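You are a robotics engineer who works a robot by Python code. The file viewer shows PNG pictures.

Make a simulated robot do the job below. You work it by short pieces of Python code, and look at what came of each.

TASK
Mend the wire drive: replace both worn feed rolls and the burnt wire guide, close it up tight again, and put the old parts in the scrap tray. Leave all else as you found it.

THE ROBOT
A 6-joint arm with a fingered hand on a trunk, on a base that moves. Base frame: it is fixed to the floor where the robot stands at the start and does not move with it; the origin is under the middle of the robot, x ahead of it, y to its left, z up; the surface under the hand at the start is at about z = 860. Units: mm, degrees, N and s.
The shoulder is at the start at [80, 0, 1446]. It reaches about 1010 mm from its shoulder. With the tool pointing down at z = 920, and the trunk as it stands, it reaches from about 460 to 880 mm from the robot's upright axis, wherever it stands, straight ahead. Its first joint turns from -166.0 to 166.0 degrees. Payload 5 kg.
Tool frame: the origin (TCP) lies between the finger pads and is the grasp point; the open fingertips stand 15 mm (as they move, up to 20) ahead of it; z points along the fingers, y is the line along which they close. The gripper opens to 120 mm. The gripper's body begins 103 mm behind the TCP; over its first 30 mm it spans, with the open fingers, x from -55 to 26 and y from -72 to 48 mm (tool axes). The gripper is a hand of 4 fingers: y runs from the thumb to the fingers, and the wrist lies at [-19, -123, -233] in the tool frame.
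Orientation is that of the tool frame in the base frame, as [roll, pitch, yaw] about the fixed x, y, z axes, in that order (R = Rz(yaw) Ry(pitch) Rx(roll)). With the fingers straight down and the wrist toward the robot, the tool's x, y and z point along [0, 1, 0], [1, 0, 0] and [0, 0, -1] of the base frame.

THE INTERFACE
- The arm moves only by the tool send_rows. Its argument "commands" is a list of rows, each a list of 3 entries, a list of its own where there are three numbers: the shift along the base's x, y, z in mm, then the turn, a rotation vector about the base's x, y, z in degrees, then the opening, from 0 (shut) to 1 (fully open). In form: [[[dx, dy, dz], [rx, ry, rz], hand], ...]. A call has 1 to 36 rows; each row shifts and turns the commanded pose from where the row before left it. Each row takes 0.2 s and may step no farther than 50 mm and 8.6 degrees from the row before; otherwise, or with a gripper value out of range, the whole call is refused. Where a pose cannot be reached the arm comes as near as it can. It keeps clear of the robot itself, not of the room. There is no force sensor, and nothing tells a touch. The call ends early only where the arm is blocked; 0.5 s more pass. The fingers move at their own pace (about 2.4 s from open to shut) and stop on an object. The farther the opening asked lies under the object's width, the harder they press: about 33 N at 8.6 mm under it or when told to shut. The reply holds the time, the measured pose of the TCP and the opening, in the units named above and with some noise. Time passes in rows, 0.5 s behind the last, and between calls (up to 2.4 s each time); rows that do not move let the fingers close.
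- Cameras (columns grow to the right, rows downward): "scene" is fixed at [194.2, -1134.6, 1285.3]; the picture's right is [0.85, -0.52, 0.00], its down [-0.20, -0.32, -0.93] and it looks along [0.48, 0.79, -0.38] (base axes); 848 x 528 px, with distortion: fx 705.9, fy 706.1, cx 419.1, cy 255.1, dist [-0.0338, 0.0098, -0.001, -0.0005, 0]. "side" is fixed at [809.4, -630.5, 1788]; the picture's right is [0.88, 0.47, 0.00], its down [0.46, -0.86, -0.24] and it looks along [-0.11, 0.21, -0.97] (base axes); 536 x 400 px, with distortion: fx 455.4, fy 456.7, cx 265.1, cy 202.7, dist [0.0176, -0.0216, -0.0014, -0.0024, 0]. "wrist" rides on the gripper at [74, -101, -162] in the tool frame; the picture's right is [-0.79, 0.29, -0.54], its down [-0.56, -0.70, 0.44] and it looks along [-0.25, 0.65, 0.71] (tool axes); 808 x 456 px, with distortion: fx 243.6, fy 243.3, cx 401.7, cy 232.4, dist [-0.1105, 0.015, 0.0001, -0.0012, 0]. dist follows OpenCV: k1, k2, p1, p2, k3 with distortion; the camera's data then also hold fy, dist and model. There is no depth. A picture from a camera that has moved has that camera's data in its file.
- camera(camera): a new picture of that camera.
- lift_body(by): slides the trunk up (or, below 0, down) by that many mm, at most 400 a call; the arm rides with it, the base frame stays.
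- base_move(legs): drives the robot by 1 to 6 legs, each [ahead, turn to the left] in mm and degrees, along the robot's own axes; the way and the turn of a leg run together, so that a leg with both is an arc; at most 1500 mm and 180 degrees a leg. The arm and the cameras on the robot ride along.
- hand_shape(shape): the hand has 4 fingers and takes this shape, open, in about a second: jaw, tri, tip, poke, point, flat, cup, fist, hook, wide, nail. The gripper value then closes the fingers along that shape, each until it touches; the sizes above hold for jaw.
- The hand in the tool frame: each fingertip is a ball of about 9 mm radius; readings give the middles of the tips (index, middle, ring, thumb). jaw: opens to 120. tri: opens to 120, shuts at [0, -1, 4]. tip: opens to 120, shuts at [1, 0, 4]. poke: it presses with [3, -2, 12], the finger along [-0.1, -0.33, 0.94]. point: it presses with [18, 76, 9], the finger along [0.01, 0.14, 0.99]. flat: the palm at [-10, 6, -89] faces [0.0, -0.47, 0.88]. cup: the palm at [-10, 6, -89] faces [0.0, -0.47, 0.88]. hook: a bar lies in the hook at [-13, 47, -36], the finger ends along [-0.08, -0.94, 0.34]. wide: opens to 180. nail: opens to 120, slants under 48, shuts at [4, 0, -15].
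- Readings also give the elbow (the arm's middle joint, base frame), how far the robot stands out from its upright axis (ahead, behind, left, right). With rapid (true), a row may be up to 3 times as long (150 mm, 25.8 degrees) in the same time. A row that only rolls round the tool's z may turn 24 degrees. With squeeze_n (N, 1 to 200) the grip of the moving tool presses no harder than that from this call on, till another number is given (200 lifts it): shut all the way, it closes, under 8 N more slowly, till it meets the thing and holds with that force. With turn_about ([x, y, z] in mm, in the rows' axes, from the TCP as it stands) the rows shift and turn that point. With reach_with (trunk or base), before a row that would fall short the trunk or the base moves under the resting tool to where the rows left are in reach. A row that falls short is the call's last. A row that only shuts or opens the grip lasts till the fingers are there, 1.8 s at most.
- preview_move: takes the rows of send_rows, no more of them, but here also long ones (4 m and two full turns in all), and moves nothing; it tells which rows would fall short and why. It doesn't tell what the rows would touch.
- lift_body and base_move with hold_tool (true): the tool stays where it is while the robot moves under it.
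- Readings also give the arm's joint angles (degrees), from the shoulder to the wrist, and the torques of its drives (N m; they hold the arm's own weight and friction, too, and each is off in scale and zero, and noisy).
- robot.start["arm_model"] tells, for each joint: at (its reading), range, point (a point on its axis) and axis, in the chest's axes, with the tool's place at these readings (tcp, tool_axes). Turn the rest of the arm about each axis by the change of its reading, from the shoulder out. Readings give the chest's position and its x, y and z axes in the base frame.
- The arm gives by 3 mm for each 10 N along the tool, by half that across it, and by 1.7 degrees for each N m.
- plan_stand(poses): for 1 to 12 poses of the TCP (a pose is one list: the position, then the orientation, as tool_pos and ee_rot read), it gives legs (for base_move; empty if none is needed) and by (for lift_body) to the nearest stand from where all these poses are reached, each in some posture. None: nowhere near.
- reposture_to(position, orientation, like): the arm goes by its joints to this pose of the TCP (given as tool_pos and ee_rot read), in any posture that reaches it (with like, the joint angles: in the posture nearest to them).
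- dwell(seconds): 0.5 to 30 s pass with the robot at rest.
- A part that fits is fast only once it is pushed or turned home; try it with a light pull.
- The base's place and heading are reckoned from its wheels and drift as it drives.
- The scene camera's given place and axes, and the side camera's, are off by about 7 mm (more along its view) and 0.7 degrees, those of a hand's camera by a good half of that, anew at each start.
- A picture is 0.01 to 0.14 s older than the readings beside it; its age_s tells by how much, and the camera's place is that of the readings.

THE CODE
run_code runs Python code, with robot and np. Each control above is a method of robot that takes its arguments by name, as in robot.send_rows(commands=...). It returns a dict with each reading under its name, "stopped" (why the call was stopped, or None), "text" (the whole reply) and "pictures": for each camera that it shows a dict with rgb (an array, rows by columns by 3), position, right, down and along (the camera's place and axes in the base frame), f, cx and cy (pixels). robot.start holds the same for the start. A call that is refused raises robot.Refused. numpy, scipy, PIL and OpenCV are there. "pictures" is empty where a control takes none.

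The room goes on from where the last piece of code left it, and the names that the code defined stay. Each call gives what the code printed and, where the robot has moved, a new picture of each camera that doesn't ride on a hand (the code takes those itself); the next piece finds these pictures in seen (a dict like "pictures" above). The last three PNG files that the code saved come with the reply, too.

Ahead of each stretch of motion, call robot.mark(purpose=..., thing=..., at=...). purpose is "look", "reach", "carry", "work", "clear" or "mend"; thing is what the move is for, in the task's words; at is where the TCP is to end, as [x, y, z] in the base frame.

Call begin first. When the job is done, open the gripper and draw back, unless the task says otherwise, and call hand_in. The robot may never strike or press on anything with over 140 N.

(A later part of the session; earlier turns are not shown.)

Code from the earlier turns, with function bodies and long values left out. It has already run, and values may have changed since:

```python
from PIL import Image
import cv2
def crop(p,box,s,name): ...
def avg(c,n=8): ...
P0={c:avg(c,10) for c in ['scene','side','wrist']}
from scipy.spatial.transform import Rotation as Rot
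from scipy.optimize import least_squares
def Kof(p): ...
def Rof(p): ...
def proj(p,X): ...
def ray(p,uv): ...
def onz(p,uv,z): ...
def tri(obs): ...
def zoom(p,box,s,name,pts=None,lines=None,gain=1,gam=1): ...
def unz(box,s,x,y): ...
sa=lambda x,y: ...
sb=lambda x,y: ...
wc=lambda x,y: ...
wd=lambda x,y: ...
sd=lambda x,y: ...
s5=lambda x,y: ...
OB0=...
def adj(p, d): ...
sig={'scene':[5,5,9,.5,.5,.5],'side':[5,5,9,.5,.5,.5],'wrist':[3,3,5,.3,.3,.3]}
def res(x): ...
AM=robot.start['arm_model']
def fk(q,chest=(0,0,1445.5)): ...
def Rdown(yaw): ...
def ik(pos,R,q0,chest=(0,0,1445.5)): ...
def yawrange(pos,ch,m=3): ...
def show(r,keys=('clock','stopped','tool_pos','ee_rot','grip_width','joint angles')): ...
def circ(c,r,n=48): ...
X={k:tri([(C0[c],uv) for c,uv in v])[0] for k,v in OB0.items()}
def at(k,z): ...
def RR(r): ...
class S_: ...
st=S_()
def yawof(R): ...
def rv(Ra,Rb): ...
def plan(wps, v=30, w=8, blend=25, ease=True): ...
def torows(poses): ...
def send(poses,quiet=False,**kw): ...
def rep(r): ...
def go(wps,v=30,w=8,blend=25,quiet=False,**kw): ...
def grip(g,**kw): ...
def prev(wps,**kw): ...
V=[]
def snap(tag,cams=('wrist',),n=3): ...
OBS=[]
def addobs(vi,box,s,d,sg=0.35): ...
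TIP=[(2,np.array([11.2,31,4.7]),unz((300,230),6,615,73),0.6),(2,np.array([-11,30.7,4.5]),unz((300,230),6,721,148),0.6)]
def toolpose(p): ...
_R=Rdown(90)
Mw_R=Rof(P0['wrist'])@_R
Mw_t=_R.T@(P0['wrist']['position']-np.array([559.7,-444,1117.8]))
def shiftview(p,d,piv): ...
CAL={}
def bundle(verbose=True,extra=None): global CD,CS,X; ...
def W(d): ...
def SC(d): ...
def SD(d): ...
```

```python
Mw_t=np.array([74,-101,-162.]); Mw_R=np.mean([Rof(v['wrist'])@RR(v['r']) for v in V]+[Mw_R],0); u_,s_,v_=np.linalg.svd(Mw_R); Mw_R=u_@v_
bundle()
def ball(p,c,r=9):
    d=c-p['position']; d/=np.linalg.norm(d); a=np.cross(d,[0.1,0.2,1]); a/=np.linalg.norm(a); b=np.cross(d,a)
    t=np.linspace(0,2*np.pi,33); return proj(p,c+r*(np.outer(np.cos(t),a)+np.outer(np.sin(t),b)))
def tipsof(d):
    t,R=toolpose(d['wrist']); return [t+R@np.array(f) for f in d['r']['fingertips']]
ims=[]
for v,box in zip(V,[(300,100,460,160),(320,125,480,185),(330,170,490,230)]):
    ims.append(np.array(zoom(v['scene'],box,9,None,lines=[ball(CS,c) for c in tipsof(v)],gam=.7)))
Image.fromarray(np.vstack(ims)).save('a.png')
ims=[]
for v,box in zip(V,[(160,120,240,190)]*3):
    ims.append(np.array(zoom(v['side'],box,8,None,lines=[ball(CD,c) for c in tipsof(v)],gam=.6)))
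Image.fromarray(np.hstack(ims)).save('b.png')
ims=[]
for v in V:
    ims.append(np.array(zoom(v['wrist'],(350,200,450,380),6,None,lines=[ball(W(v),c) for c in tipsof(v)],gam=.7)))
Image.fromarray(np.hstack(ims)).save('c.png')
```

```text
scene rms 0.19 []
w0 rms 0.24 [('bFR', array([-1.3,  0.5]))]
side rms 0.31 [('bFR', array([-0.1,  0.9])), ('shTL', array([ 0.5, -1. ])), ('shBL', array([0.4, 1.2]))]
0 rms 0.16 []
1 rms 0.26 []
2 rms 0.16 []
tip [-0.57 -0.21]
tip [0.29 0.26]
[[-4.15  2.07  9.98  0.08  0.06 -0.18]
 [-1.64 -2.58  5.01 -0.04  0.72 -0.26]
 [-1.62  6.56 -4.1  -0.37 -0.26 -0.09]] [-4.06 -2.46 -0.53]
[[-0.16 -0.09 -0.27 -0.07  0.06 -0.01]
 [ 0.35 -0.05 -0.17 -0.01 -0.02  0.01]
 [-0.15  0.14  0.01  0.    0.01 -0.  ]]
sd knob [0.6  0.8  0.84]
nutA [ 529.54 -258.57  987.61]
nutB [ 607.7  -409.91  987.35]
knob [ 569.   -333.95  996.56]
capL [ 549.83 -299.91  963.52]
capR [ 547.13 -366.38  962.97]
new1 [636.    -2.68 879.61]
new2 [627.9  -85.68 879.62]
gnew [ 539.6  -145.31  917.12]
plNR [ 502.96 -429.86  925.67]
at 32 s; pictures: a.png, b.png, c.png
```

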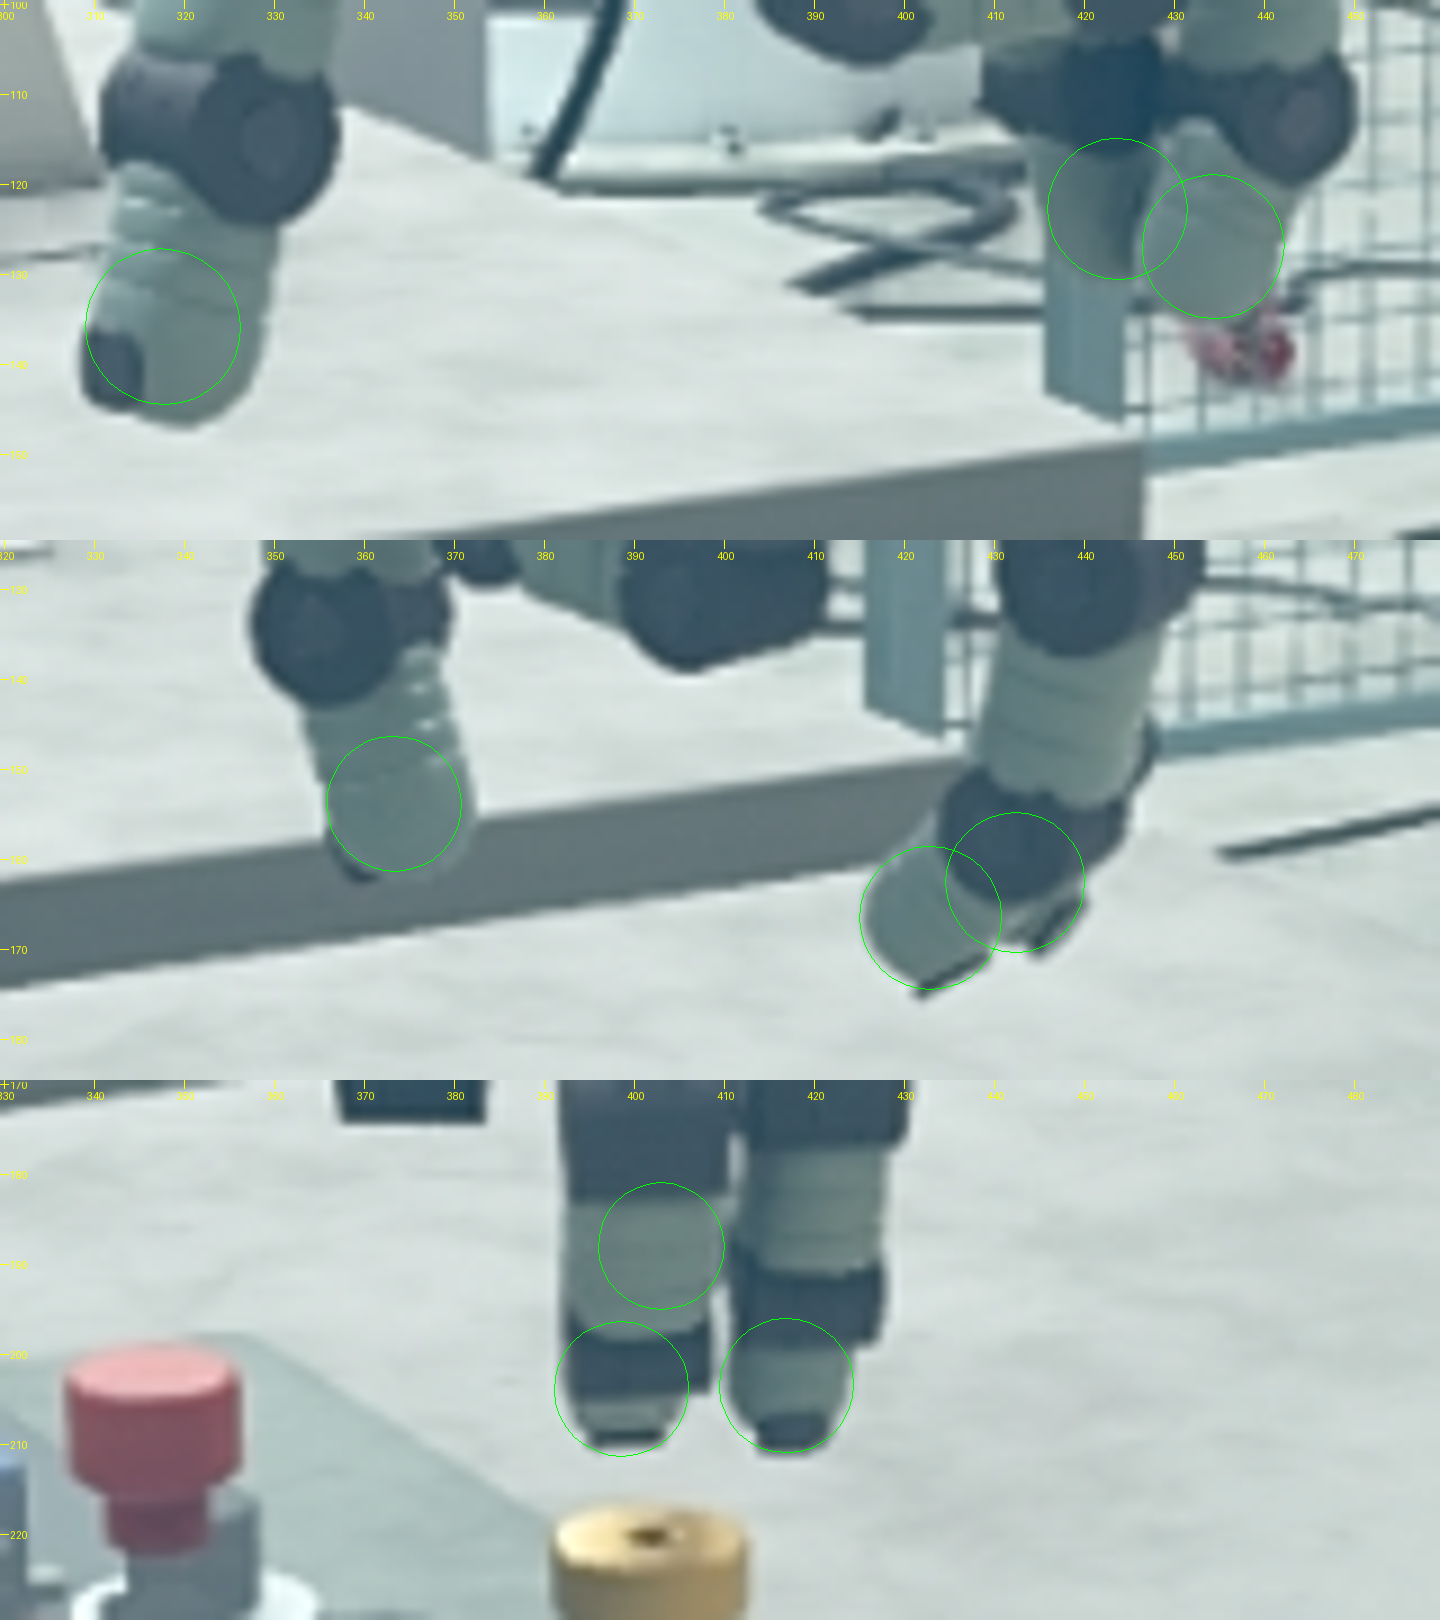

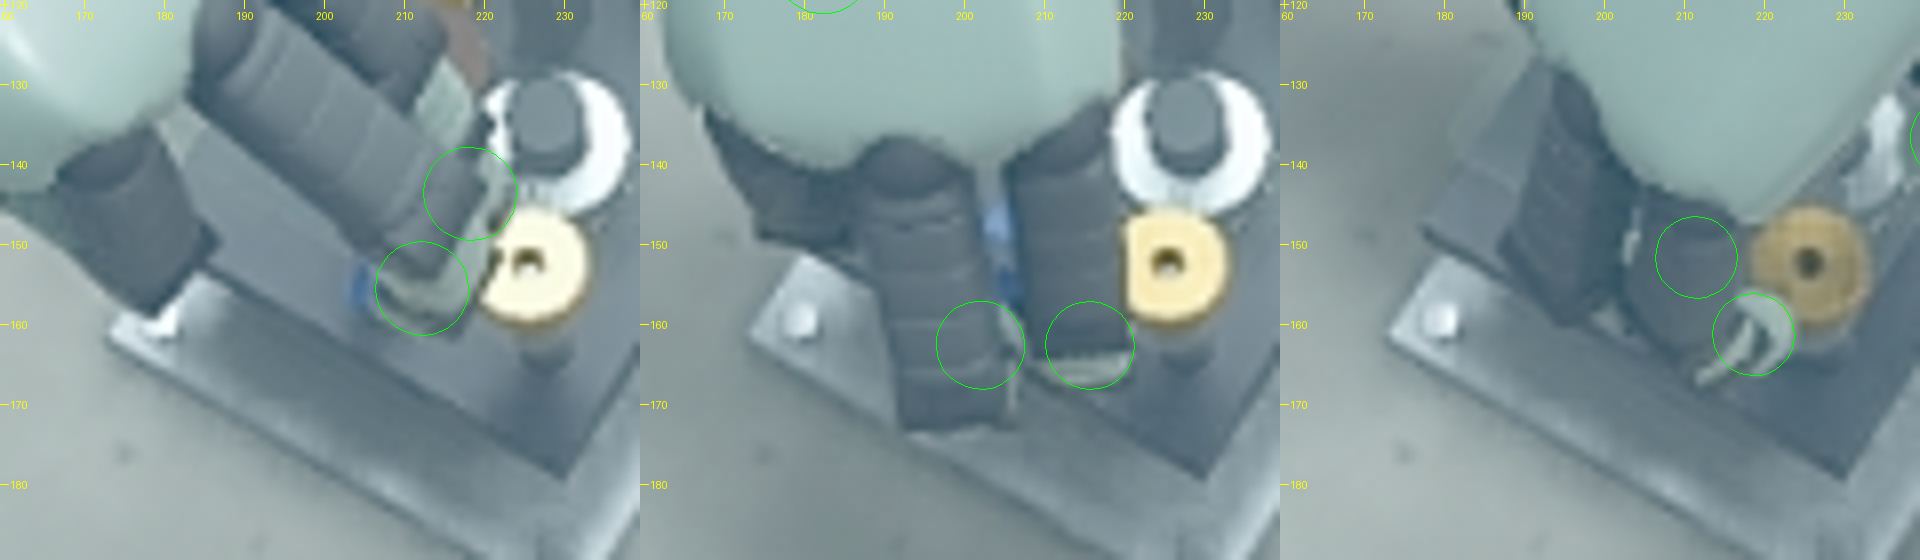

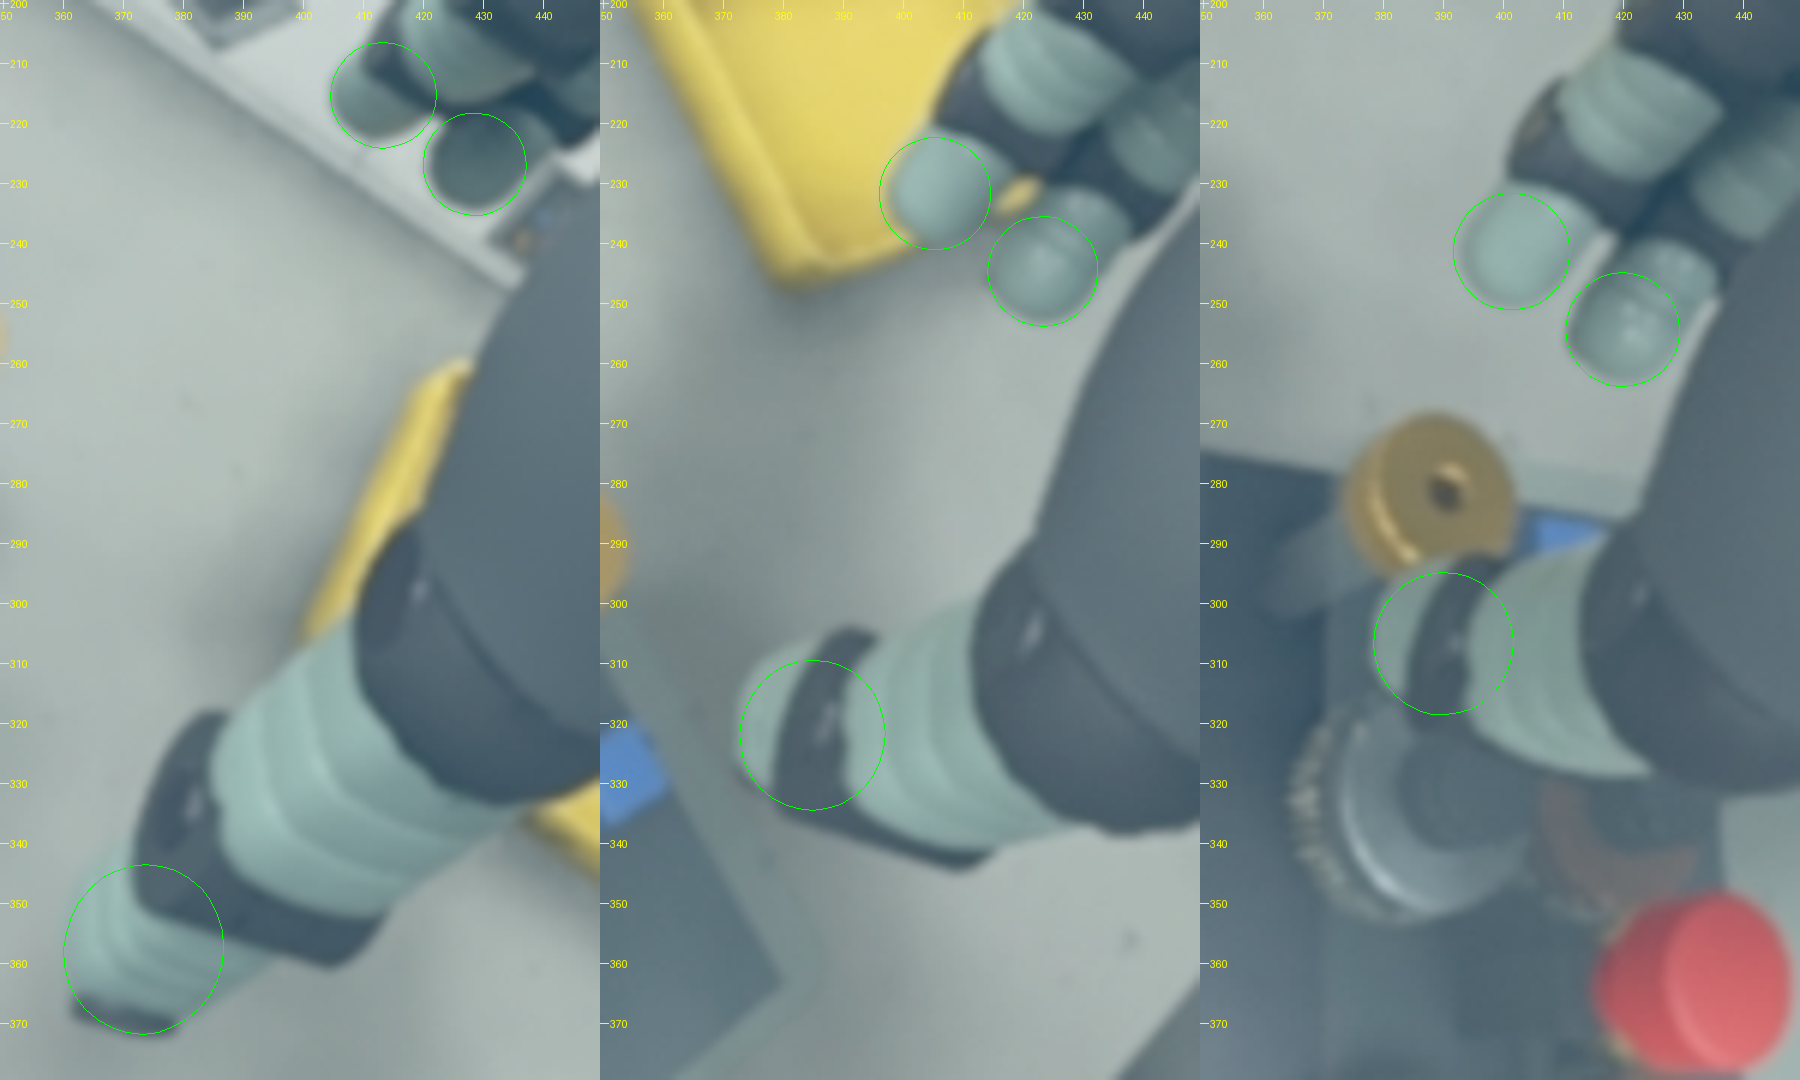

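```python
def true():
    return toolpose(robot.camera(camera='wrist')['pictures']['wrist'])
def stat(r=None):
    r=r or st.last; t,R=true(); p,Rf,_=fk(r['joint angles'],(0,0,0)); Rc=np.array(r['chest axes']).T
    print('  cam',t,'cam-cmd',t-st.p,rv(st.R,R),'fk-cmd',Rc@p+r['chest position']-st.p,'tips',np.array(r['fingertips'])[[0,1,3]].tolist(),'tq',r['joint torques'])
    return t
b=np.array([0,0.9,-0.6])
B=X['nutB']
r=go([(np.r_[B[:2],1005]-b,-25,.35),(np.r_[B[:2],988.2]-b,-25,.33)],v=14,blend=8); stat()
d=snap('B0',('wrist','scene','side'))
def look(d,c,half=45,s=7,name='a.png',lines=None,cams=('wrist','scene','side'),gam=.7):
    ims=[]
    for cam in cams:
        if cam not in d: continue
        p={'wrist':W,'scene':SC,'side':SD}[cam](d); u,v=proj(p,c)[0]; h=half if cam!='side' else int(half*2/3); ss=s if cam!='side' else s*1.5
        u,v=int(u),int(v)
        ims.append(np.array(zoom(p,(u-h,v-h,u+h,v+h),ss,None,lines=None if lines is None else [proj(p,l) for l in lines],gam=gam)))
    H=max(i.shape[0] for i in ims)
    im=np.hstack([np.pad(i,((0,H-i.shape[0]),(0,0),(0,0))) for i in ims])
    if name: Image.fromarray(im).save(name)
    return im
look(d,B,lines=[circ(B,14)])
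```

```text
t 33.1 pos [608.0, -410.0, 987.5] err [ 0.3   0.81 -1.3 ] rot [179.9, 0.1, -25.3] rerr [-0.05  0.13 -0.3 ] w 38.8 chest 1524.4
  cam [ 609.47 -409.83  988.34] cam-cmd [ 1.77  0.98 -0.46] [-0.08  0.19 -0.24] fk-cmd [1.27 1.24 0.26] tips [[10.6, 29.3, 5.5], [-11.3, 28.7, 5.3], [0.4, -30.7, 4.3]] tq [3.15, 28.51, -3.27, 8.73, -0.87, -0.62, 0.05]
at 33 s; pictures: scene, side, a.png
```

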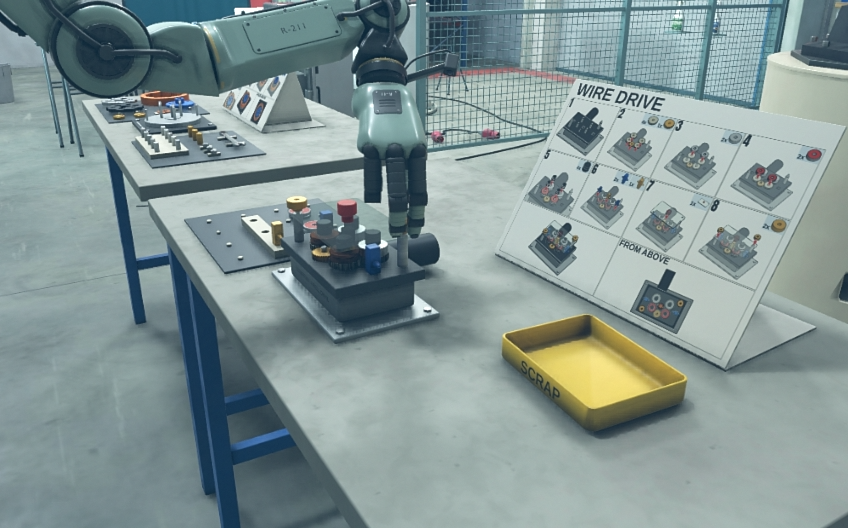

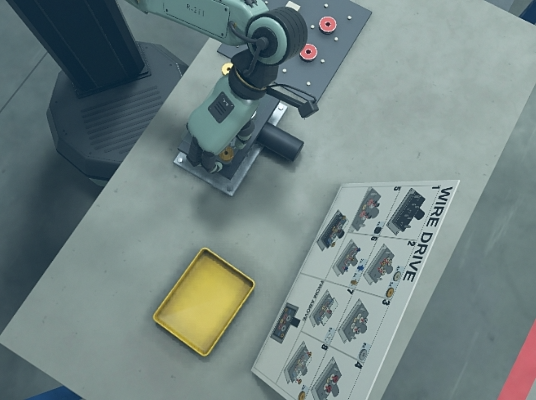

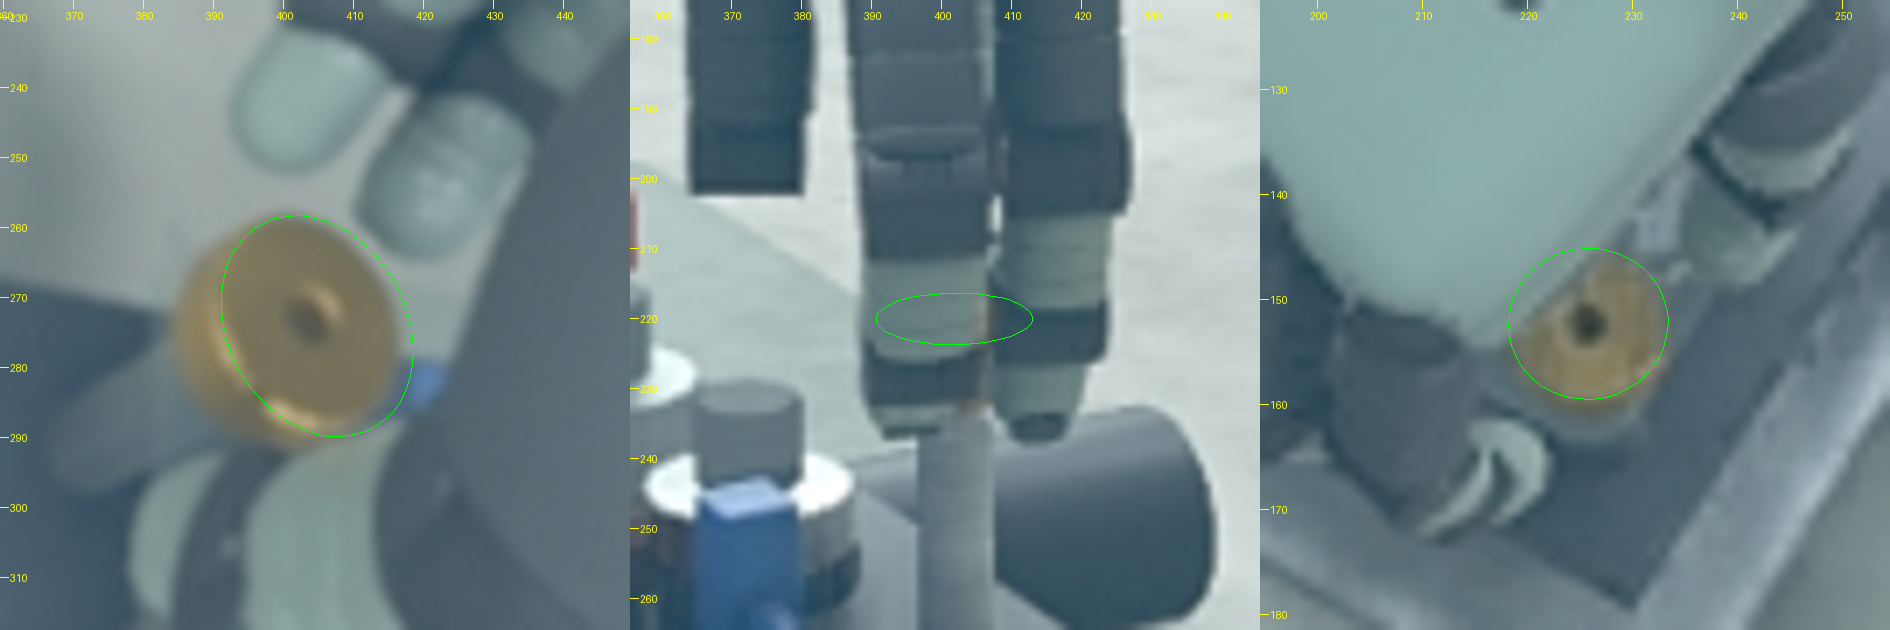

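```python
def camtool():
    p=dict(P0['wrist'],position=Mw_t,right=Mw_R[0],down=Mw_R[1],along=Mw_R[2]); return adj(p,CAL['x'][12:18])
print(onz(camtool(),(403.6,272.7),0.7))
robot.mark(purpose='work',thing='brass nut (right) of the cover',at=[608,-410,990])
r=grip(0.0,squeeze_n=200); stat()
d=snap('B1',('wrist','scene','side'))
look(d,B,lines=[circ(B,14)])
```

```text
[0.36 0.57 0.7 ]
t 34.6 pos [608.2, -409.8, 987.4] err [ 0.5   1.01 -1.4 ] rot [179.9, 0.1, -25.3] rerr [-0.05  0.13 -0.3 ] w 16.0 chest 1524.3
  cam [ 609.65 -409.62  988.22] cam-cmd [ 1.95  1.19 -0.58] [-0.09  0.17 -0.21] fk-cmd [ 0.39  1.59 -0.9 ] tips [[11.9, 16.6, 5.6], [-12.9, 16.8, 4.5], [0.6, -19.4, 3.7]] tq [4.55, 29.93, -2.61, 8.88, -1.47, -0.84, 0.05]
at 35 s; pictures: scene, side, a.png
```

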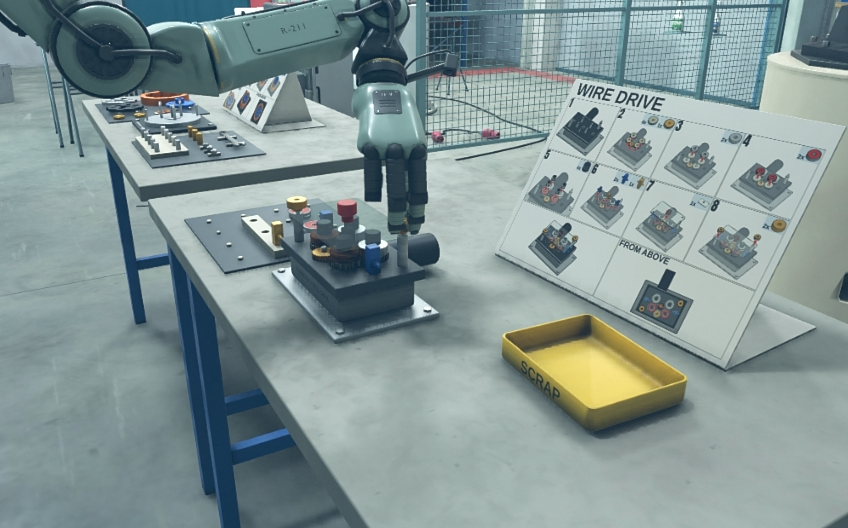

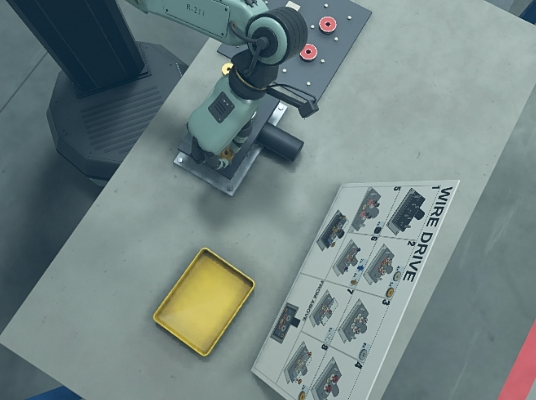

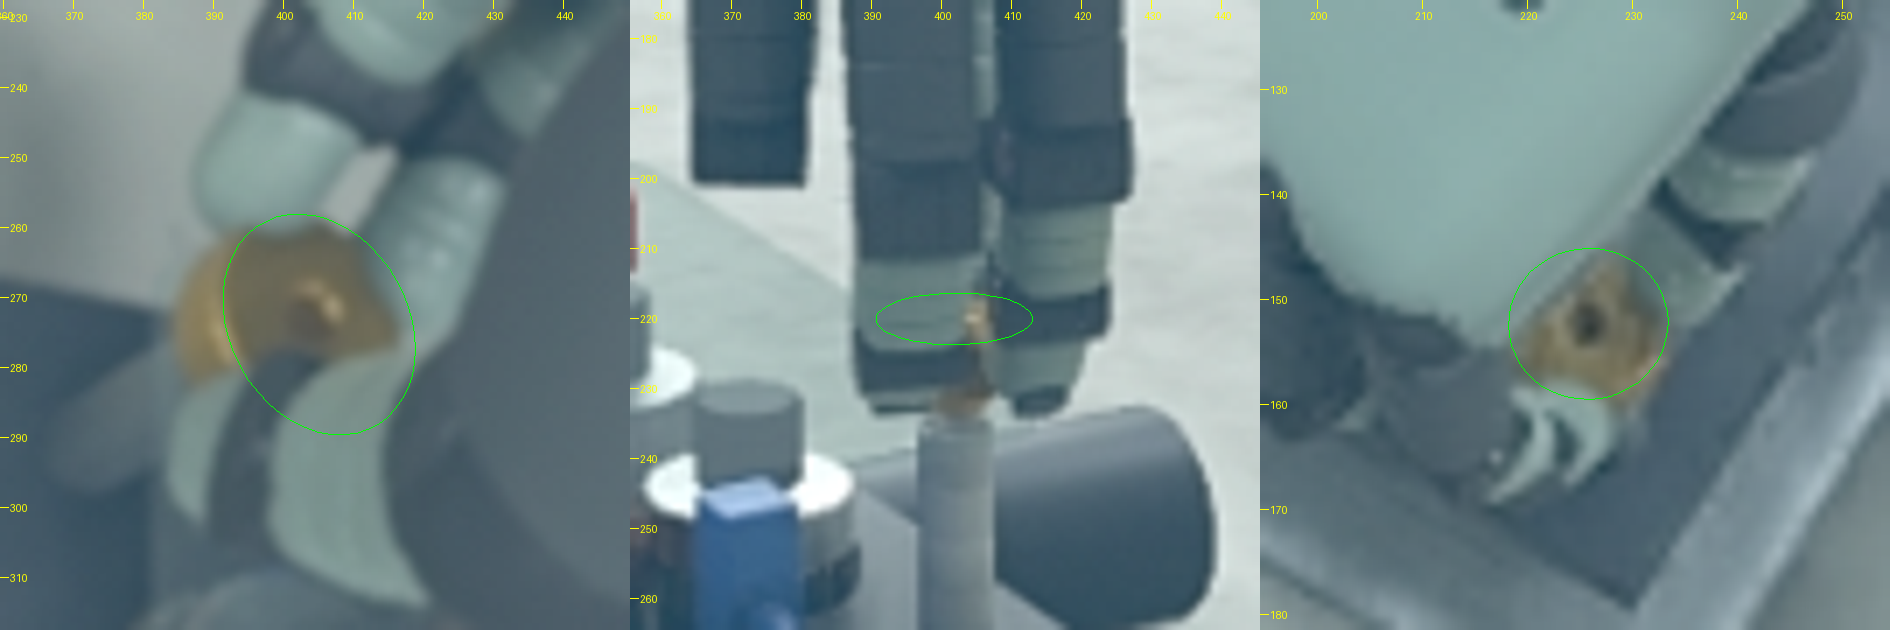

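```python
st.yaw=-25
def roll(y0,y1,step=20,dz=0,g=None,first=None,pre=(),post=(),**kw):
    n=int(np.ceil(abs(y1-y0)/step))+1; wt=np.ones(n); wt[0]=first or .5; wt[-1]=.5
    if abs(y1-y0)/wt.sum()>step: wt=np.r_[wt[:-1],1,.5]
    u=np.cumsum(wt)/wt.sum()
    return [(st.p+np.array([0,0,dz*x]),Rdown(y0+(y1-y0)*x),st.g if g is None else g) for x in u]
print(robot.preview_move(commands=torows(roll(-25,185)))['text'])
r=send(roll(-25,75,step=15,first=.3)); stat()
d=snap('B2',('wrist','scene','side'))
look(d,B,lines=[circ(B,14)])
```

```text
every row is in reach
fingertips at the last pose, as now bent (base frame): [[595.0, -395.0, 983.0], [619.0, -392.0, 984.0], [642.0, -415.0, 1059.0], [610.0, -429.0, 985.0]]
t 36.6 pos [606.5, -410.6, 987.0] err [-1.2   0.21 -1.8 ] rot [-179.8, -0.1, 75.0] rerr [0.15 0.17 0.  ] w 14.8 chest 1524.4
  cam [ 606.86 -408.75  987.09] cam-cmd [-0.84  2.06 -1.71] [0.12 0.22 0.16] fk-cmd [-1.77  1.45  0.12] tips [[11.0, 15.7, 5.0], [-12.9, 16.8, 4.5], [0.6, -18.2, 2.9]] tq [5.21, 22.95, -3.25, 10.75, 0.04, 1.65, -0.09]
at 37 s; pictures: scene, side, a.png
```

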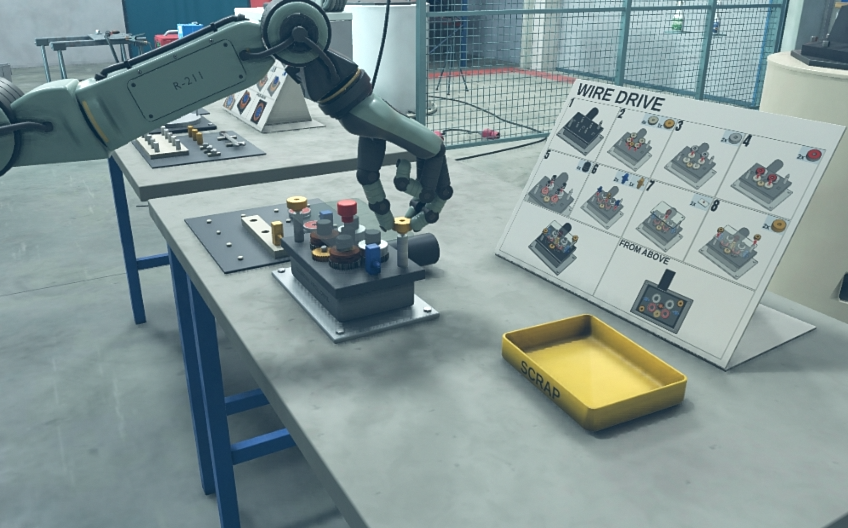

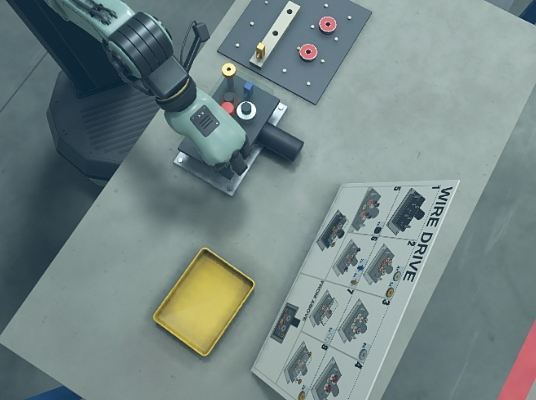

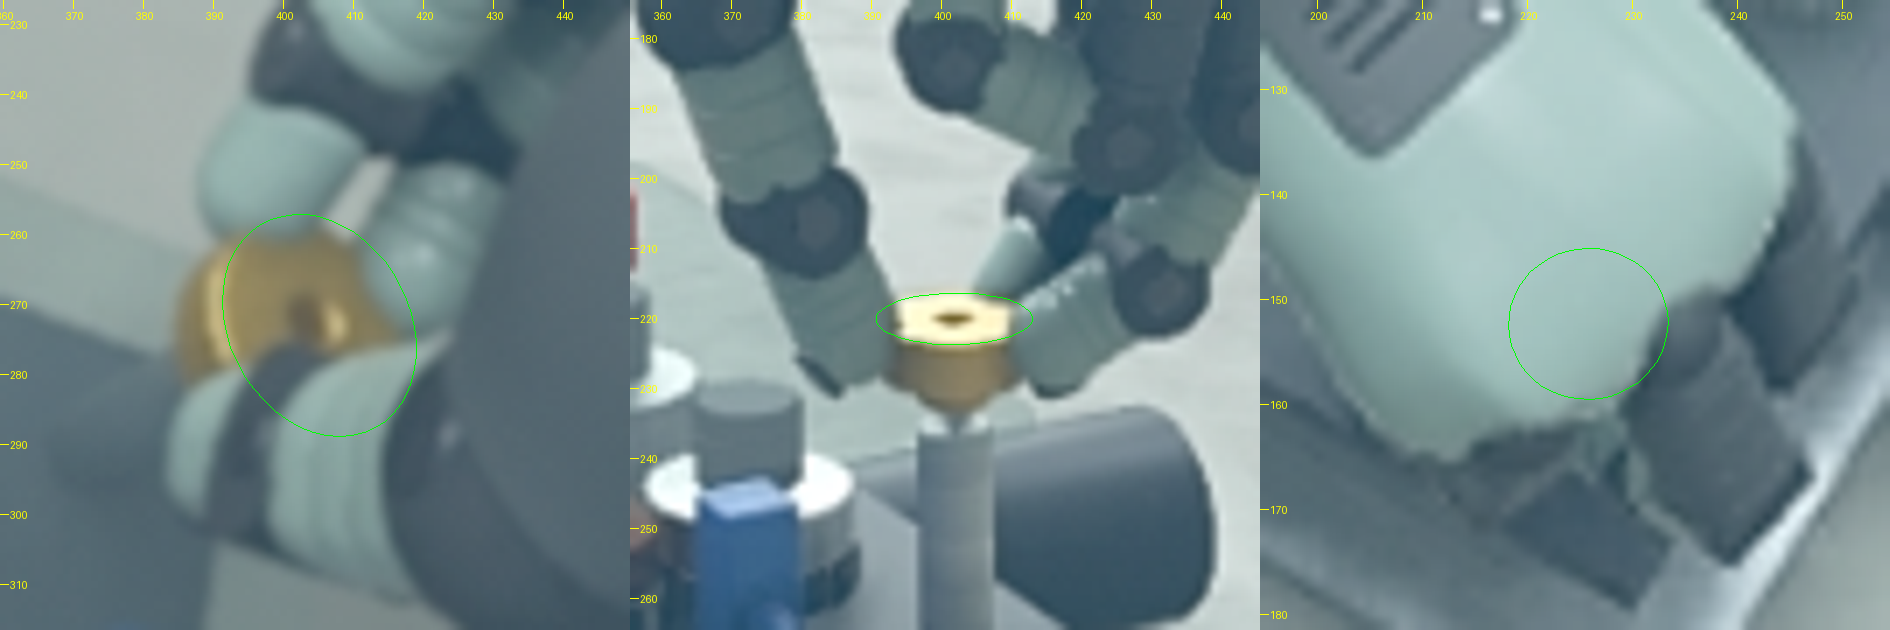

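```python
def blob(p,uv,h=(4,2),dark=True,ch=0):
    im=p['rgb'][:,:,ch].astype(np.float32); c=np.array(uv,float)
    for it in range(6):
        gx,gy=np.meshgrid(np.arange(-h[0],h[0]+.01,.25),np.arange(-h[1],h[1]+.01,.25))
        m=(gx/h[0])**2+(gy/h[1])**2<=1
        v=cv2.remap(im,(gx+c[0]).astype(np.float32),(gy+c[1]).astype(np.float32),cv2.INTER_CUBIC)
        if dark: v=-v
        lo,hi=np.percentile(v[m],20),v[m].max(); w=np.clip(v-(lo+.25*(hi-lo)),0,None)*m
        c=c+np.array([(w*gx).sum(),(w*gy).sum()])/w.sum()
    return c
def nutz(d,k,z0):
    p=SC(d); uv=blob(p,proj(p,at(k,z0))[0]); dd=ray(p,uv); t=((X[k][:2]-p['position'][:2])@dd[:2])/(dd[:2]@dd[:2])
    return p['position']+t*dd
print(nutz(P0,'nutB',987.3),nutz(d,'nutB',987.3))
r=send(roll(75,185,step=20,dz=.3)); stat()
d=snap('B3',('wrist','scene','side'))
print(nutz(d,'nutB',987.6))
look(d,B,lines=[circ(B,14)])
zoom(d['wrist'],(0,0,808,456),2,'c.png')
```

```text
[ 607.59 -409.84  986.9 ] [ 607.59 -409.84  987.25]
t 38.4 pos [606.8, -412.8, 988.4] err [-0.9  -1.99 -0.7 ] rot [179.9, 0.0, -175.2] rerr [ 0.1   0.01 -0.2 ] w 14.8 chest 1524.3
  cam [ 608.59 -411.89  987.78] cam-cmd [ 0.89 -1.08 -1.32] [-0.03 -0.02 -0.16] fk-cmd [-0.33 -1.14  0.42] tips [[11.0, 15.7, 5.0], [-12.9, 16.8, 4.5], [0.6, -18.2, 2.9]] tq [1.02, 32.26, -3.05, 7.63, 2.4, -0.4, -0.26]
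[ 615.65 -414.72  989.53]
at 38 s; pictures: scene, side, a.png, c.png
```

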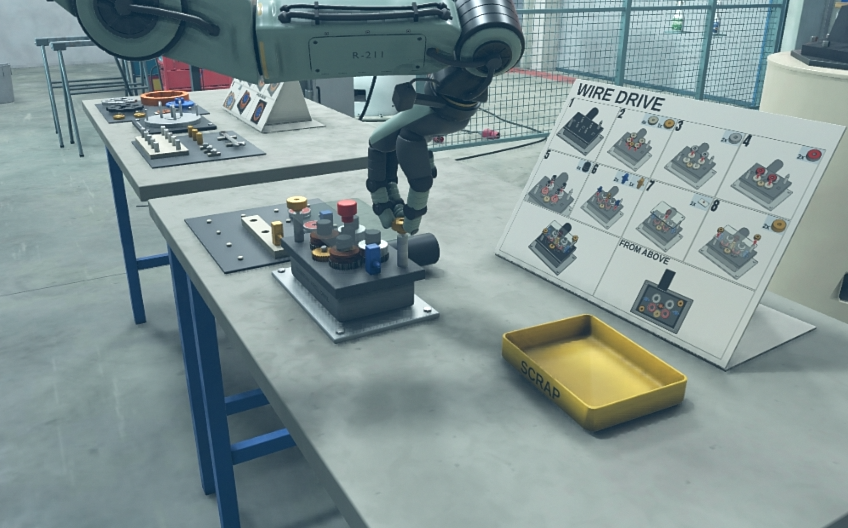

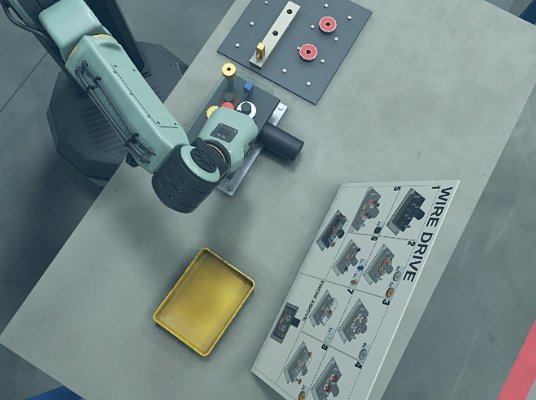

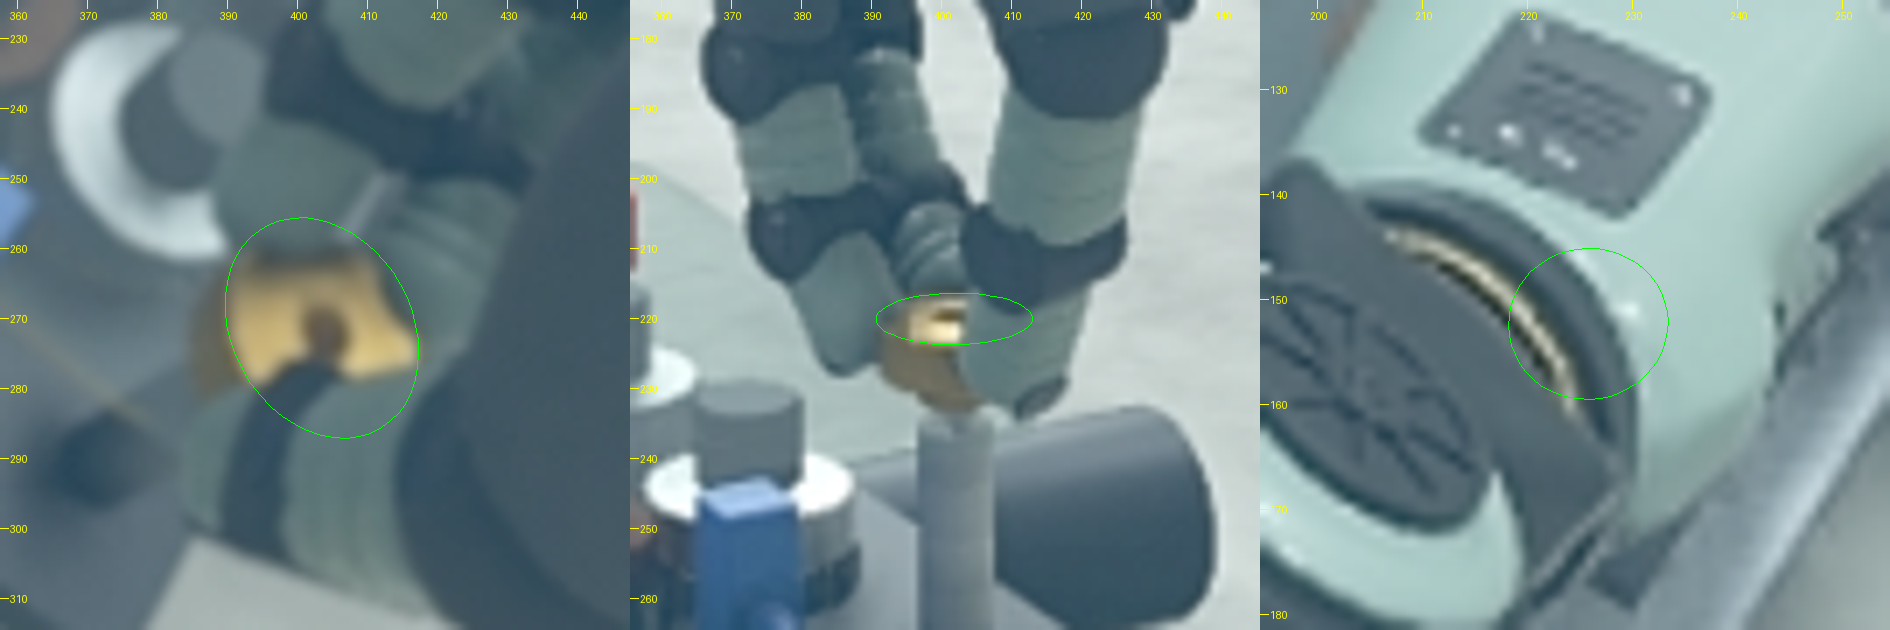

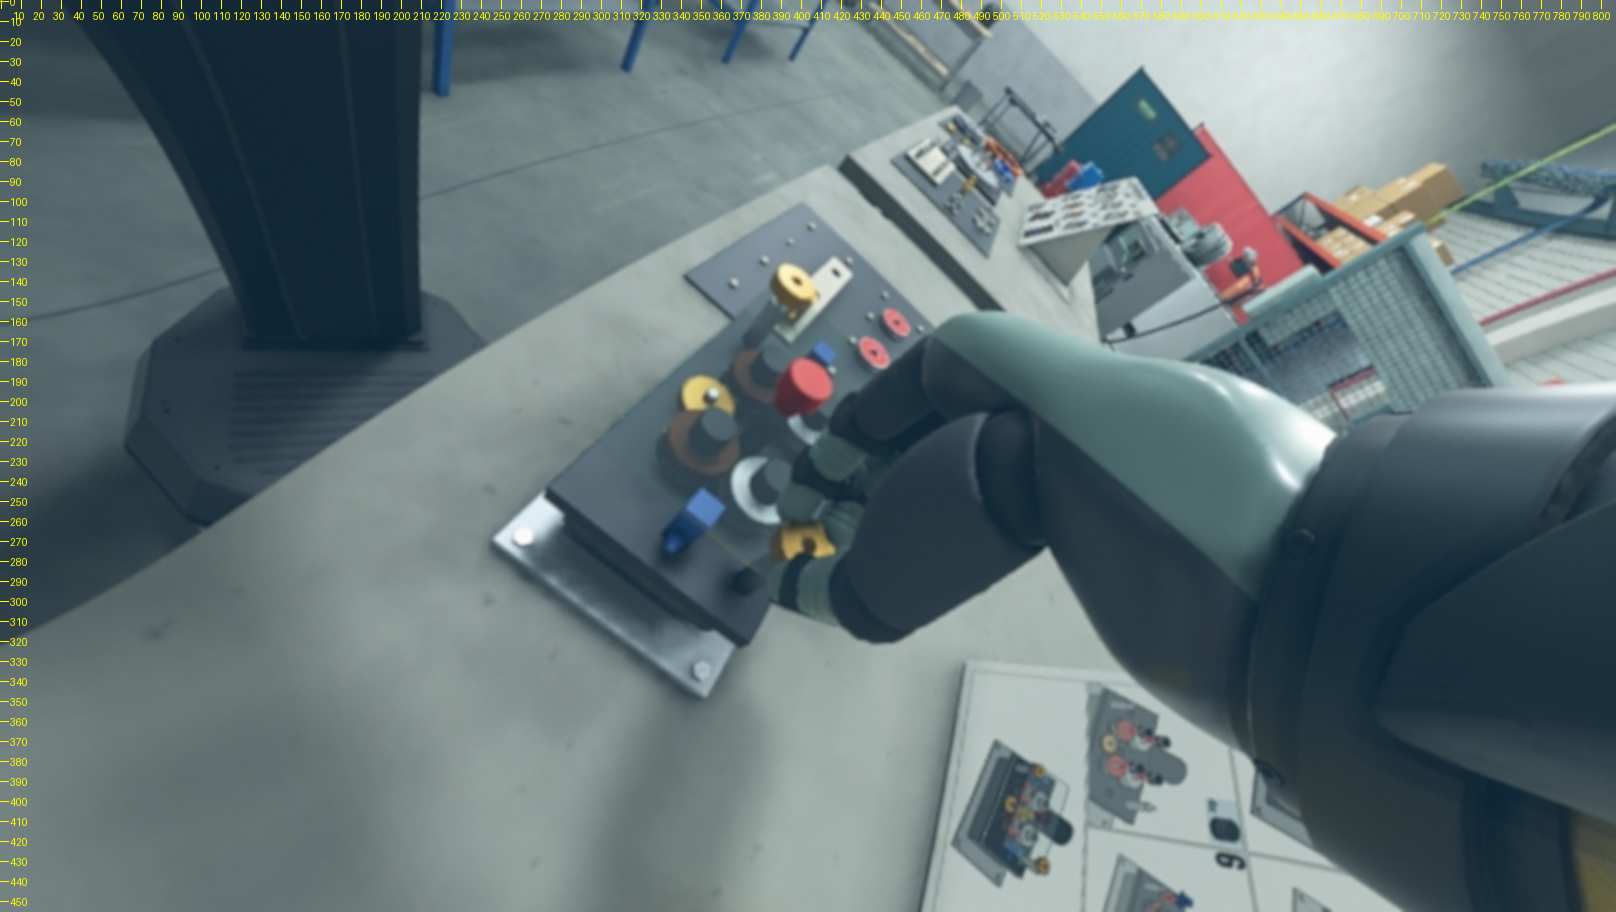

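```python
def stroke(y0,y1,z0,z1,xy,gopen=.33,gshut=0.0,sq=20,step=19,from_yaw=None,**kw):
    # let go, roll back to y0, close, roll to y1
    ps=[]
    p0=st.p.copy(); R0=st.R; g0=st.g
    ps.append((st.p,st.R,gopen))
    st.g=gopen; ps+=roll(from_yaw,y0,step=21,dz=z0-st.p[2]); 
    st.p=ps[-1][0]; ps.append((st.p,Rdown(y0),gshut)); st.g=gshut
    ps+=roll(y0,y1,step=step,dz=z1-z0)
    st.p,st.R,st.g=p0,R0,g0
    return send(ps,squeeze_n=sq,**kw)
r=stroke(-25,185,989.3,991.5,None,from_yaw=185); stat()
d=snap('B4',('wrist','scene'))
a=look(V[-2],B,half=25,s=14,cams=('scene',),name=None);b_=look(d,B,half=25,s=14,cams=('scene',),name=None)
Image.fromarray(np.hstack([look(P0,B,half=25,s=14,cams=('scene',),name=None),a,b_])).save('a.png')
```

```text
t 46.7 pos [607.0, -411.4, 989.2] err [-0.7  -0.59 -2.3 ] rot [180.0, 0.1, -175.3] rerr [ 0.01 -0.1  -0.3 ] w 17.9 chest 1524.3
  cam [ 607.26 -410.92  989.22] cam-cmd [-0.44 -0.11 -2.28] [ 0.   -0.19 -0.17] fk-cmd [-1.35 -0.39 -1.29] tips [[11.6, 15.6, 3.5], [-12.4, 17.8, 3.8], [0.4, -19.3, 3.4]] tq [1.7, 31.73, -2.63, 9.08, 2.02, -1.03, -0.12]
at 47 s; pictures: scene, side
```

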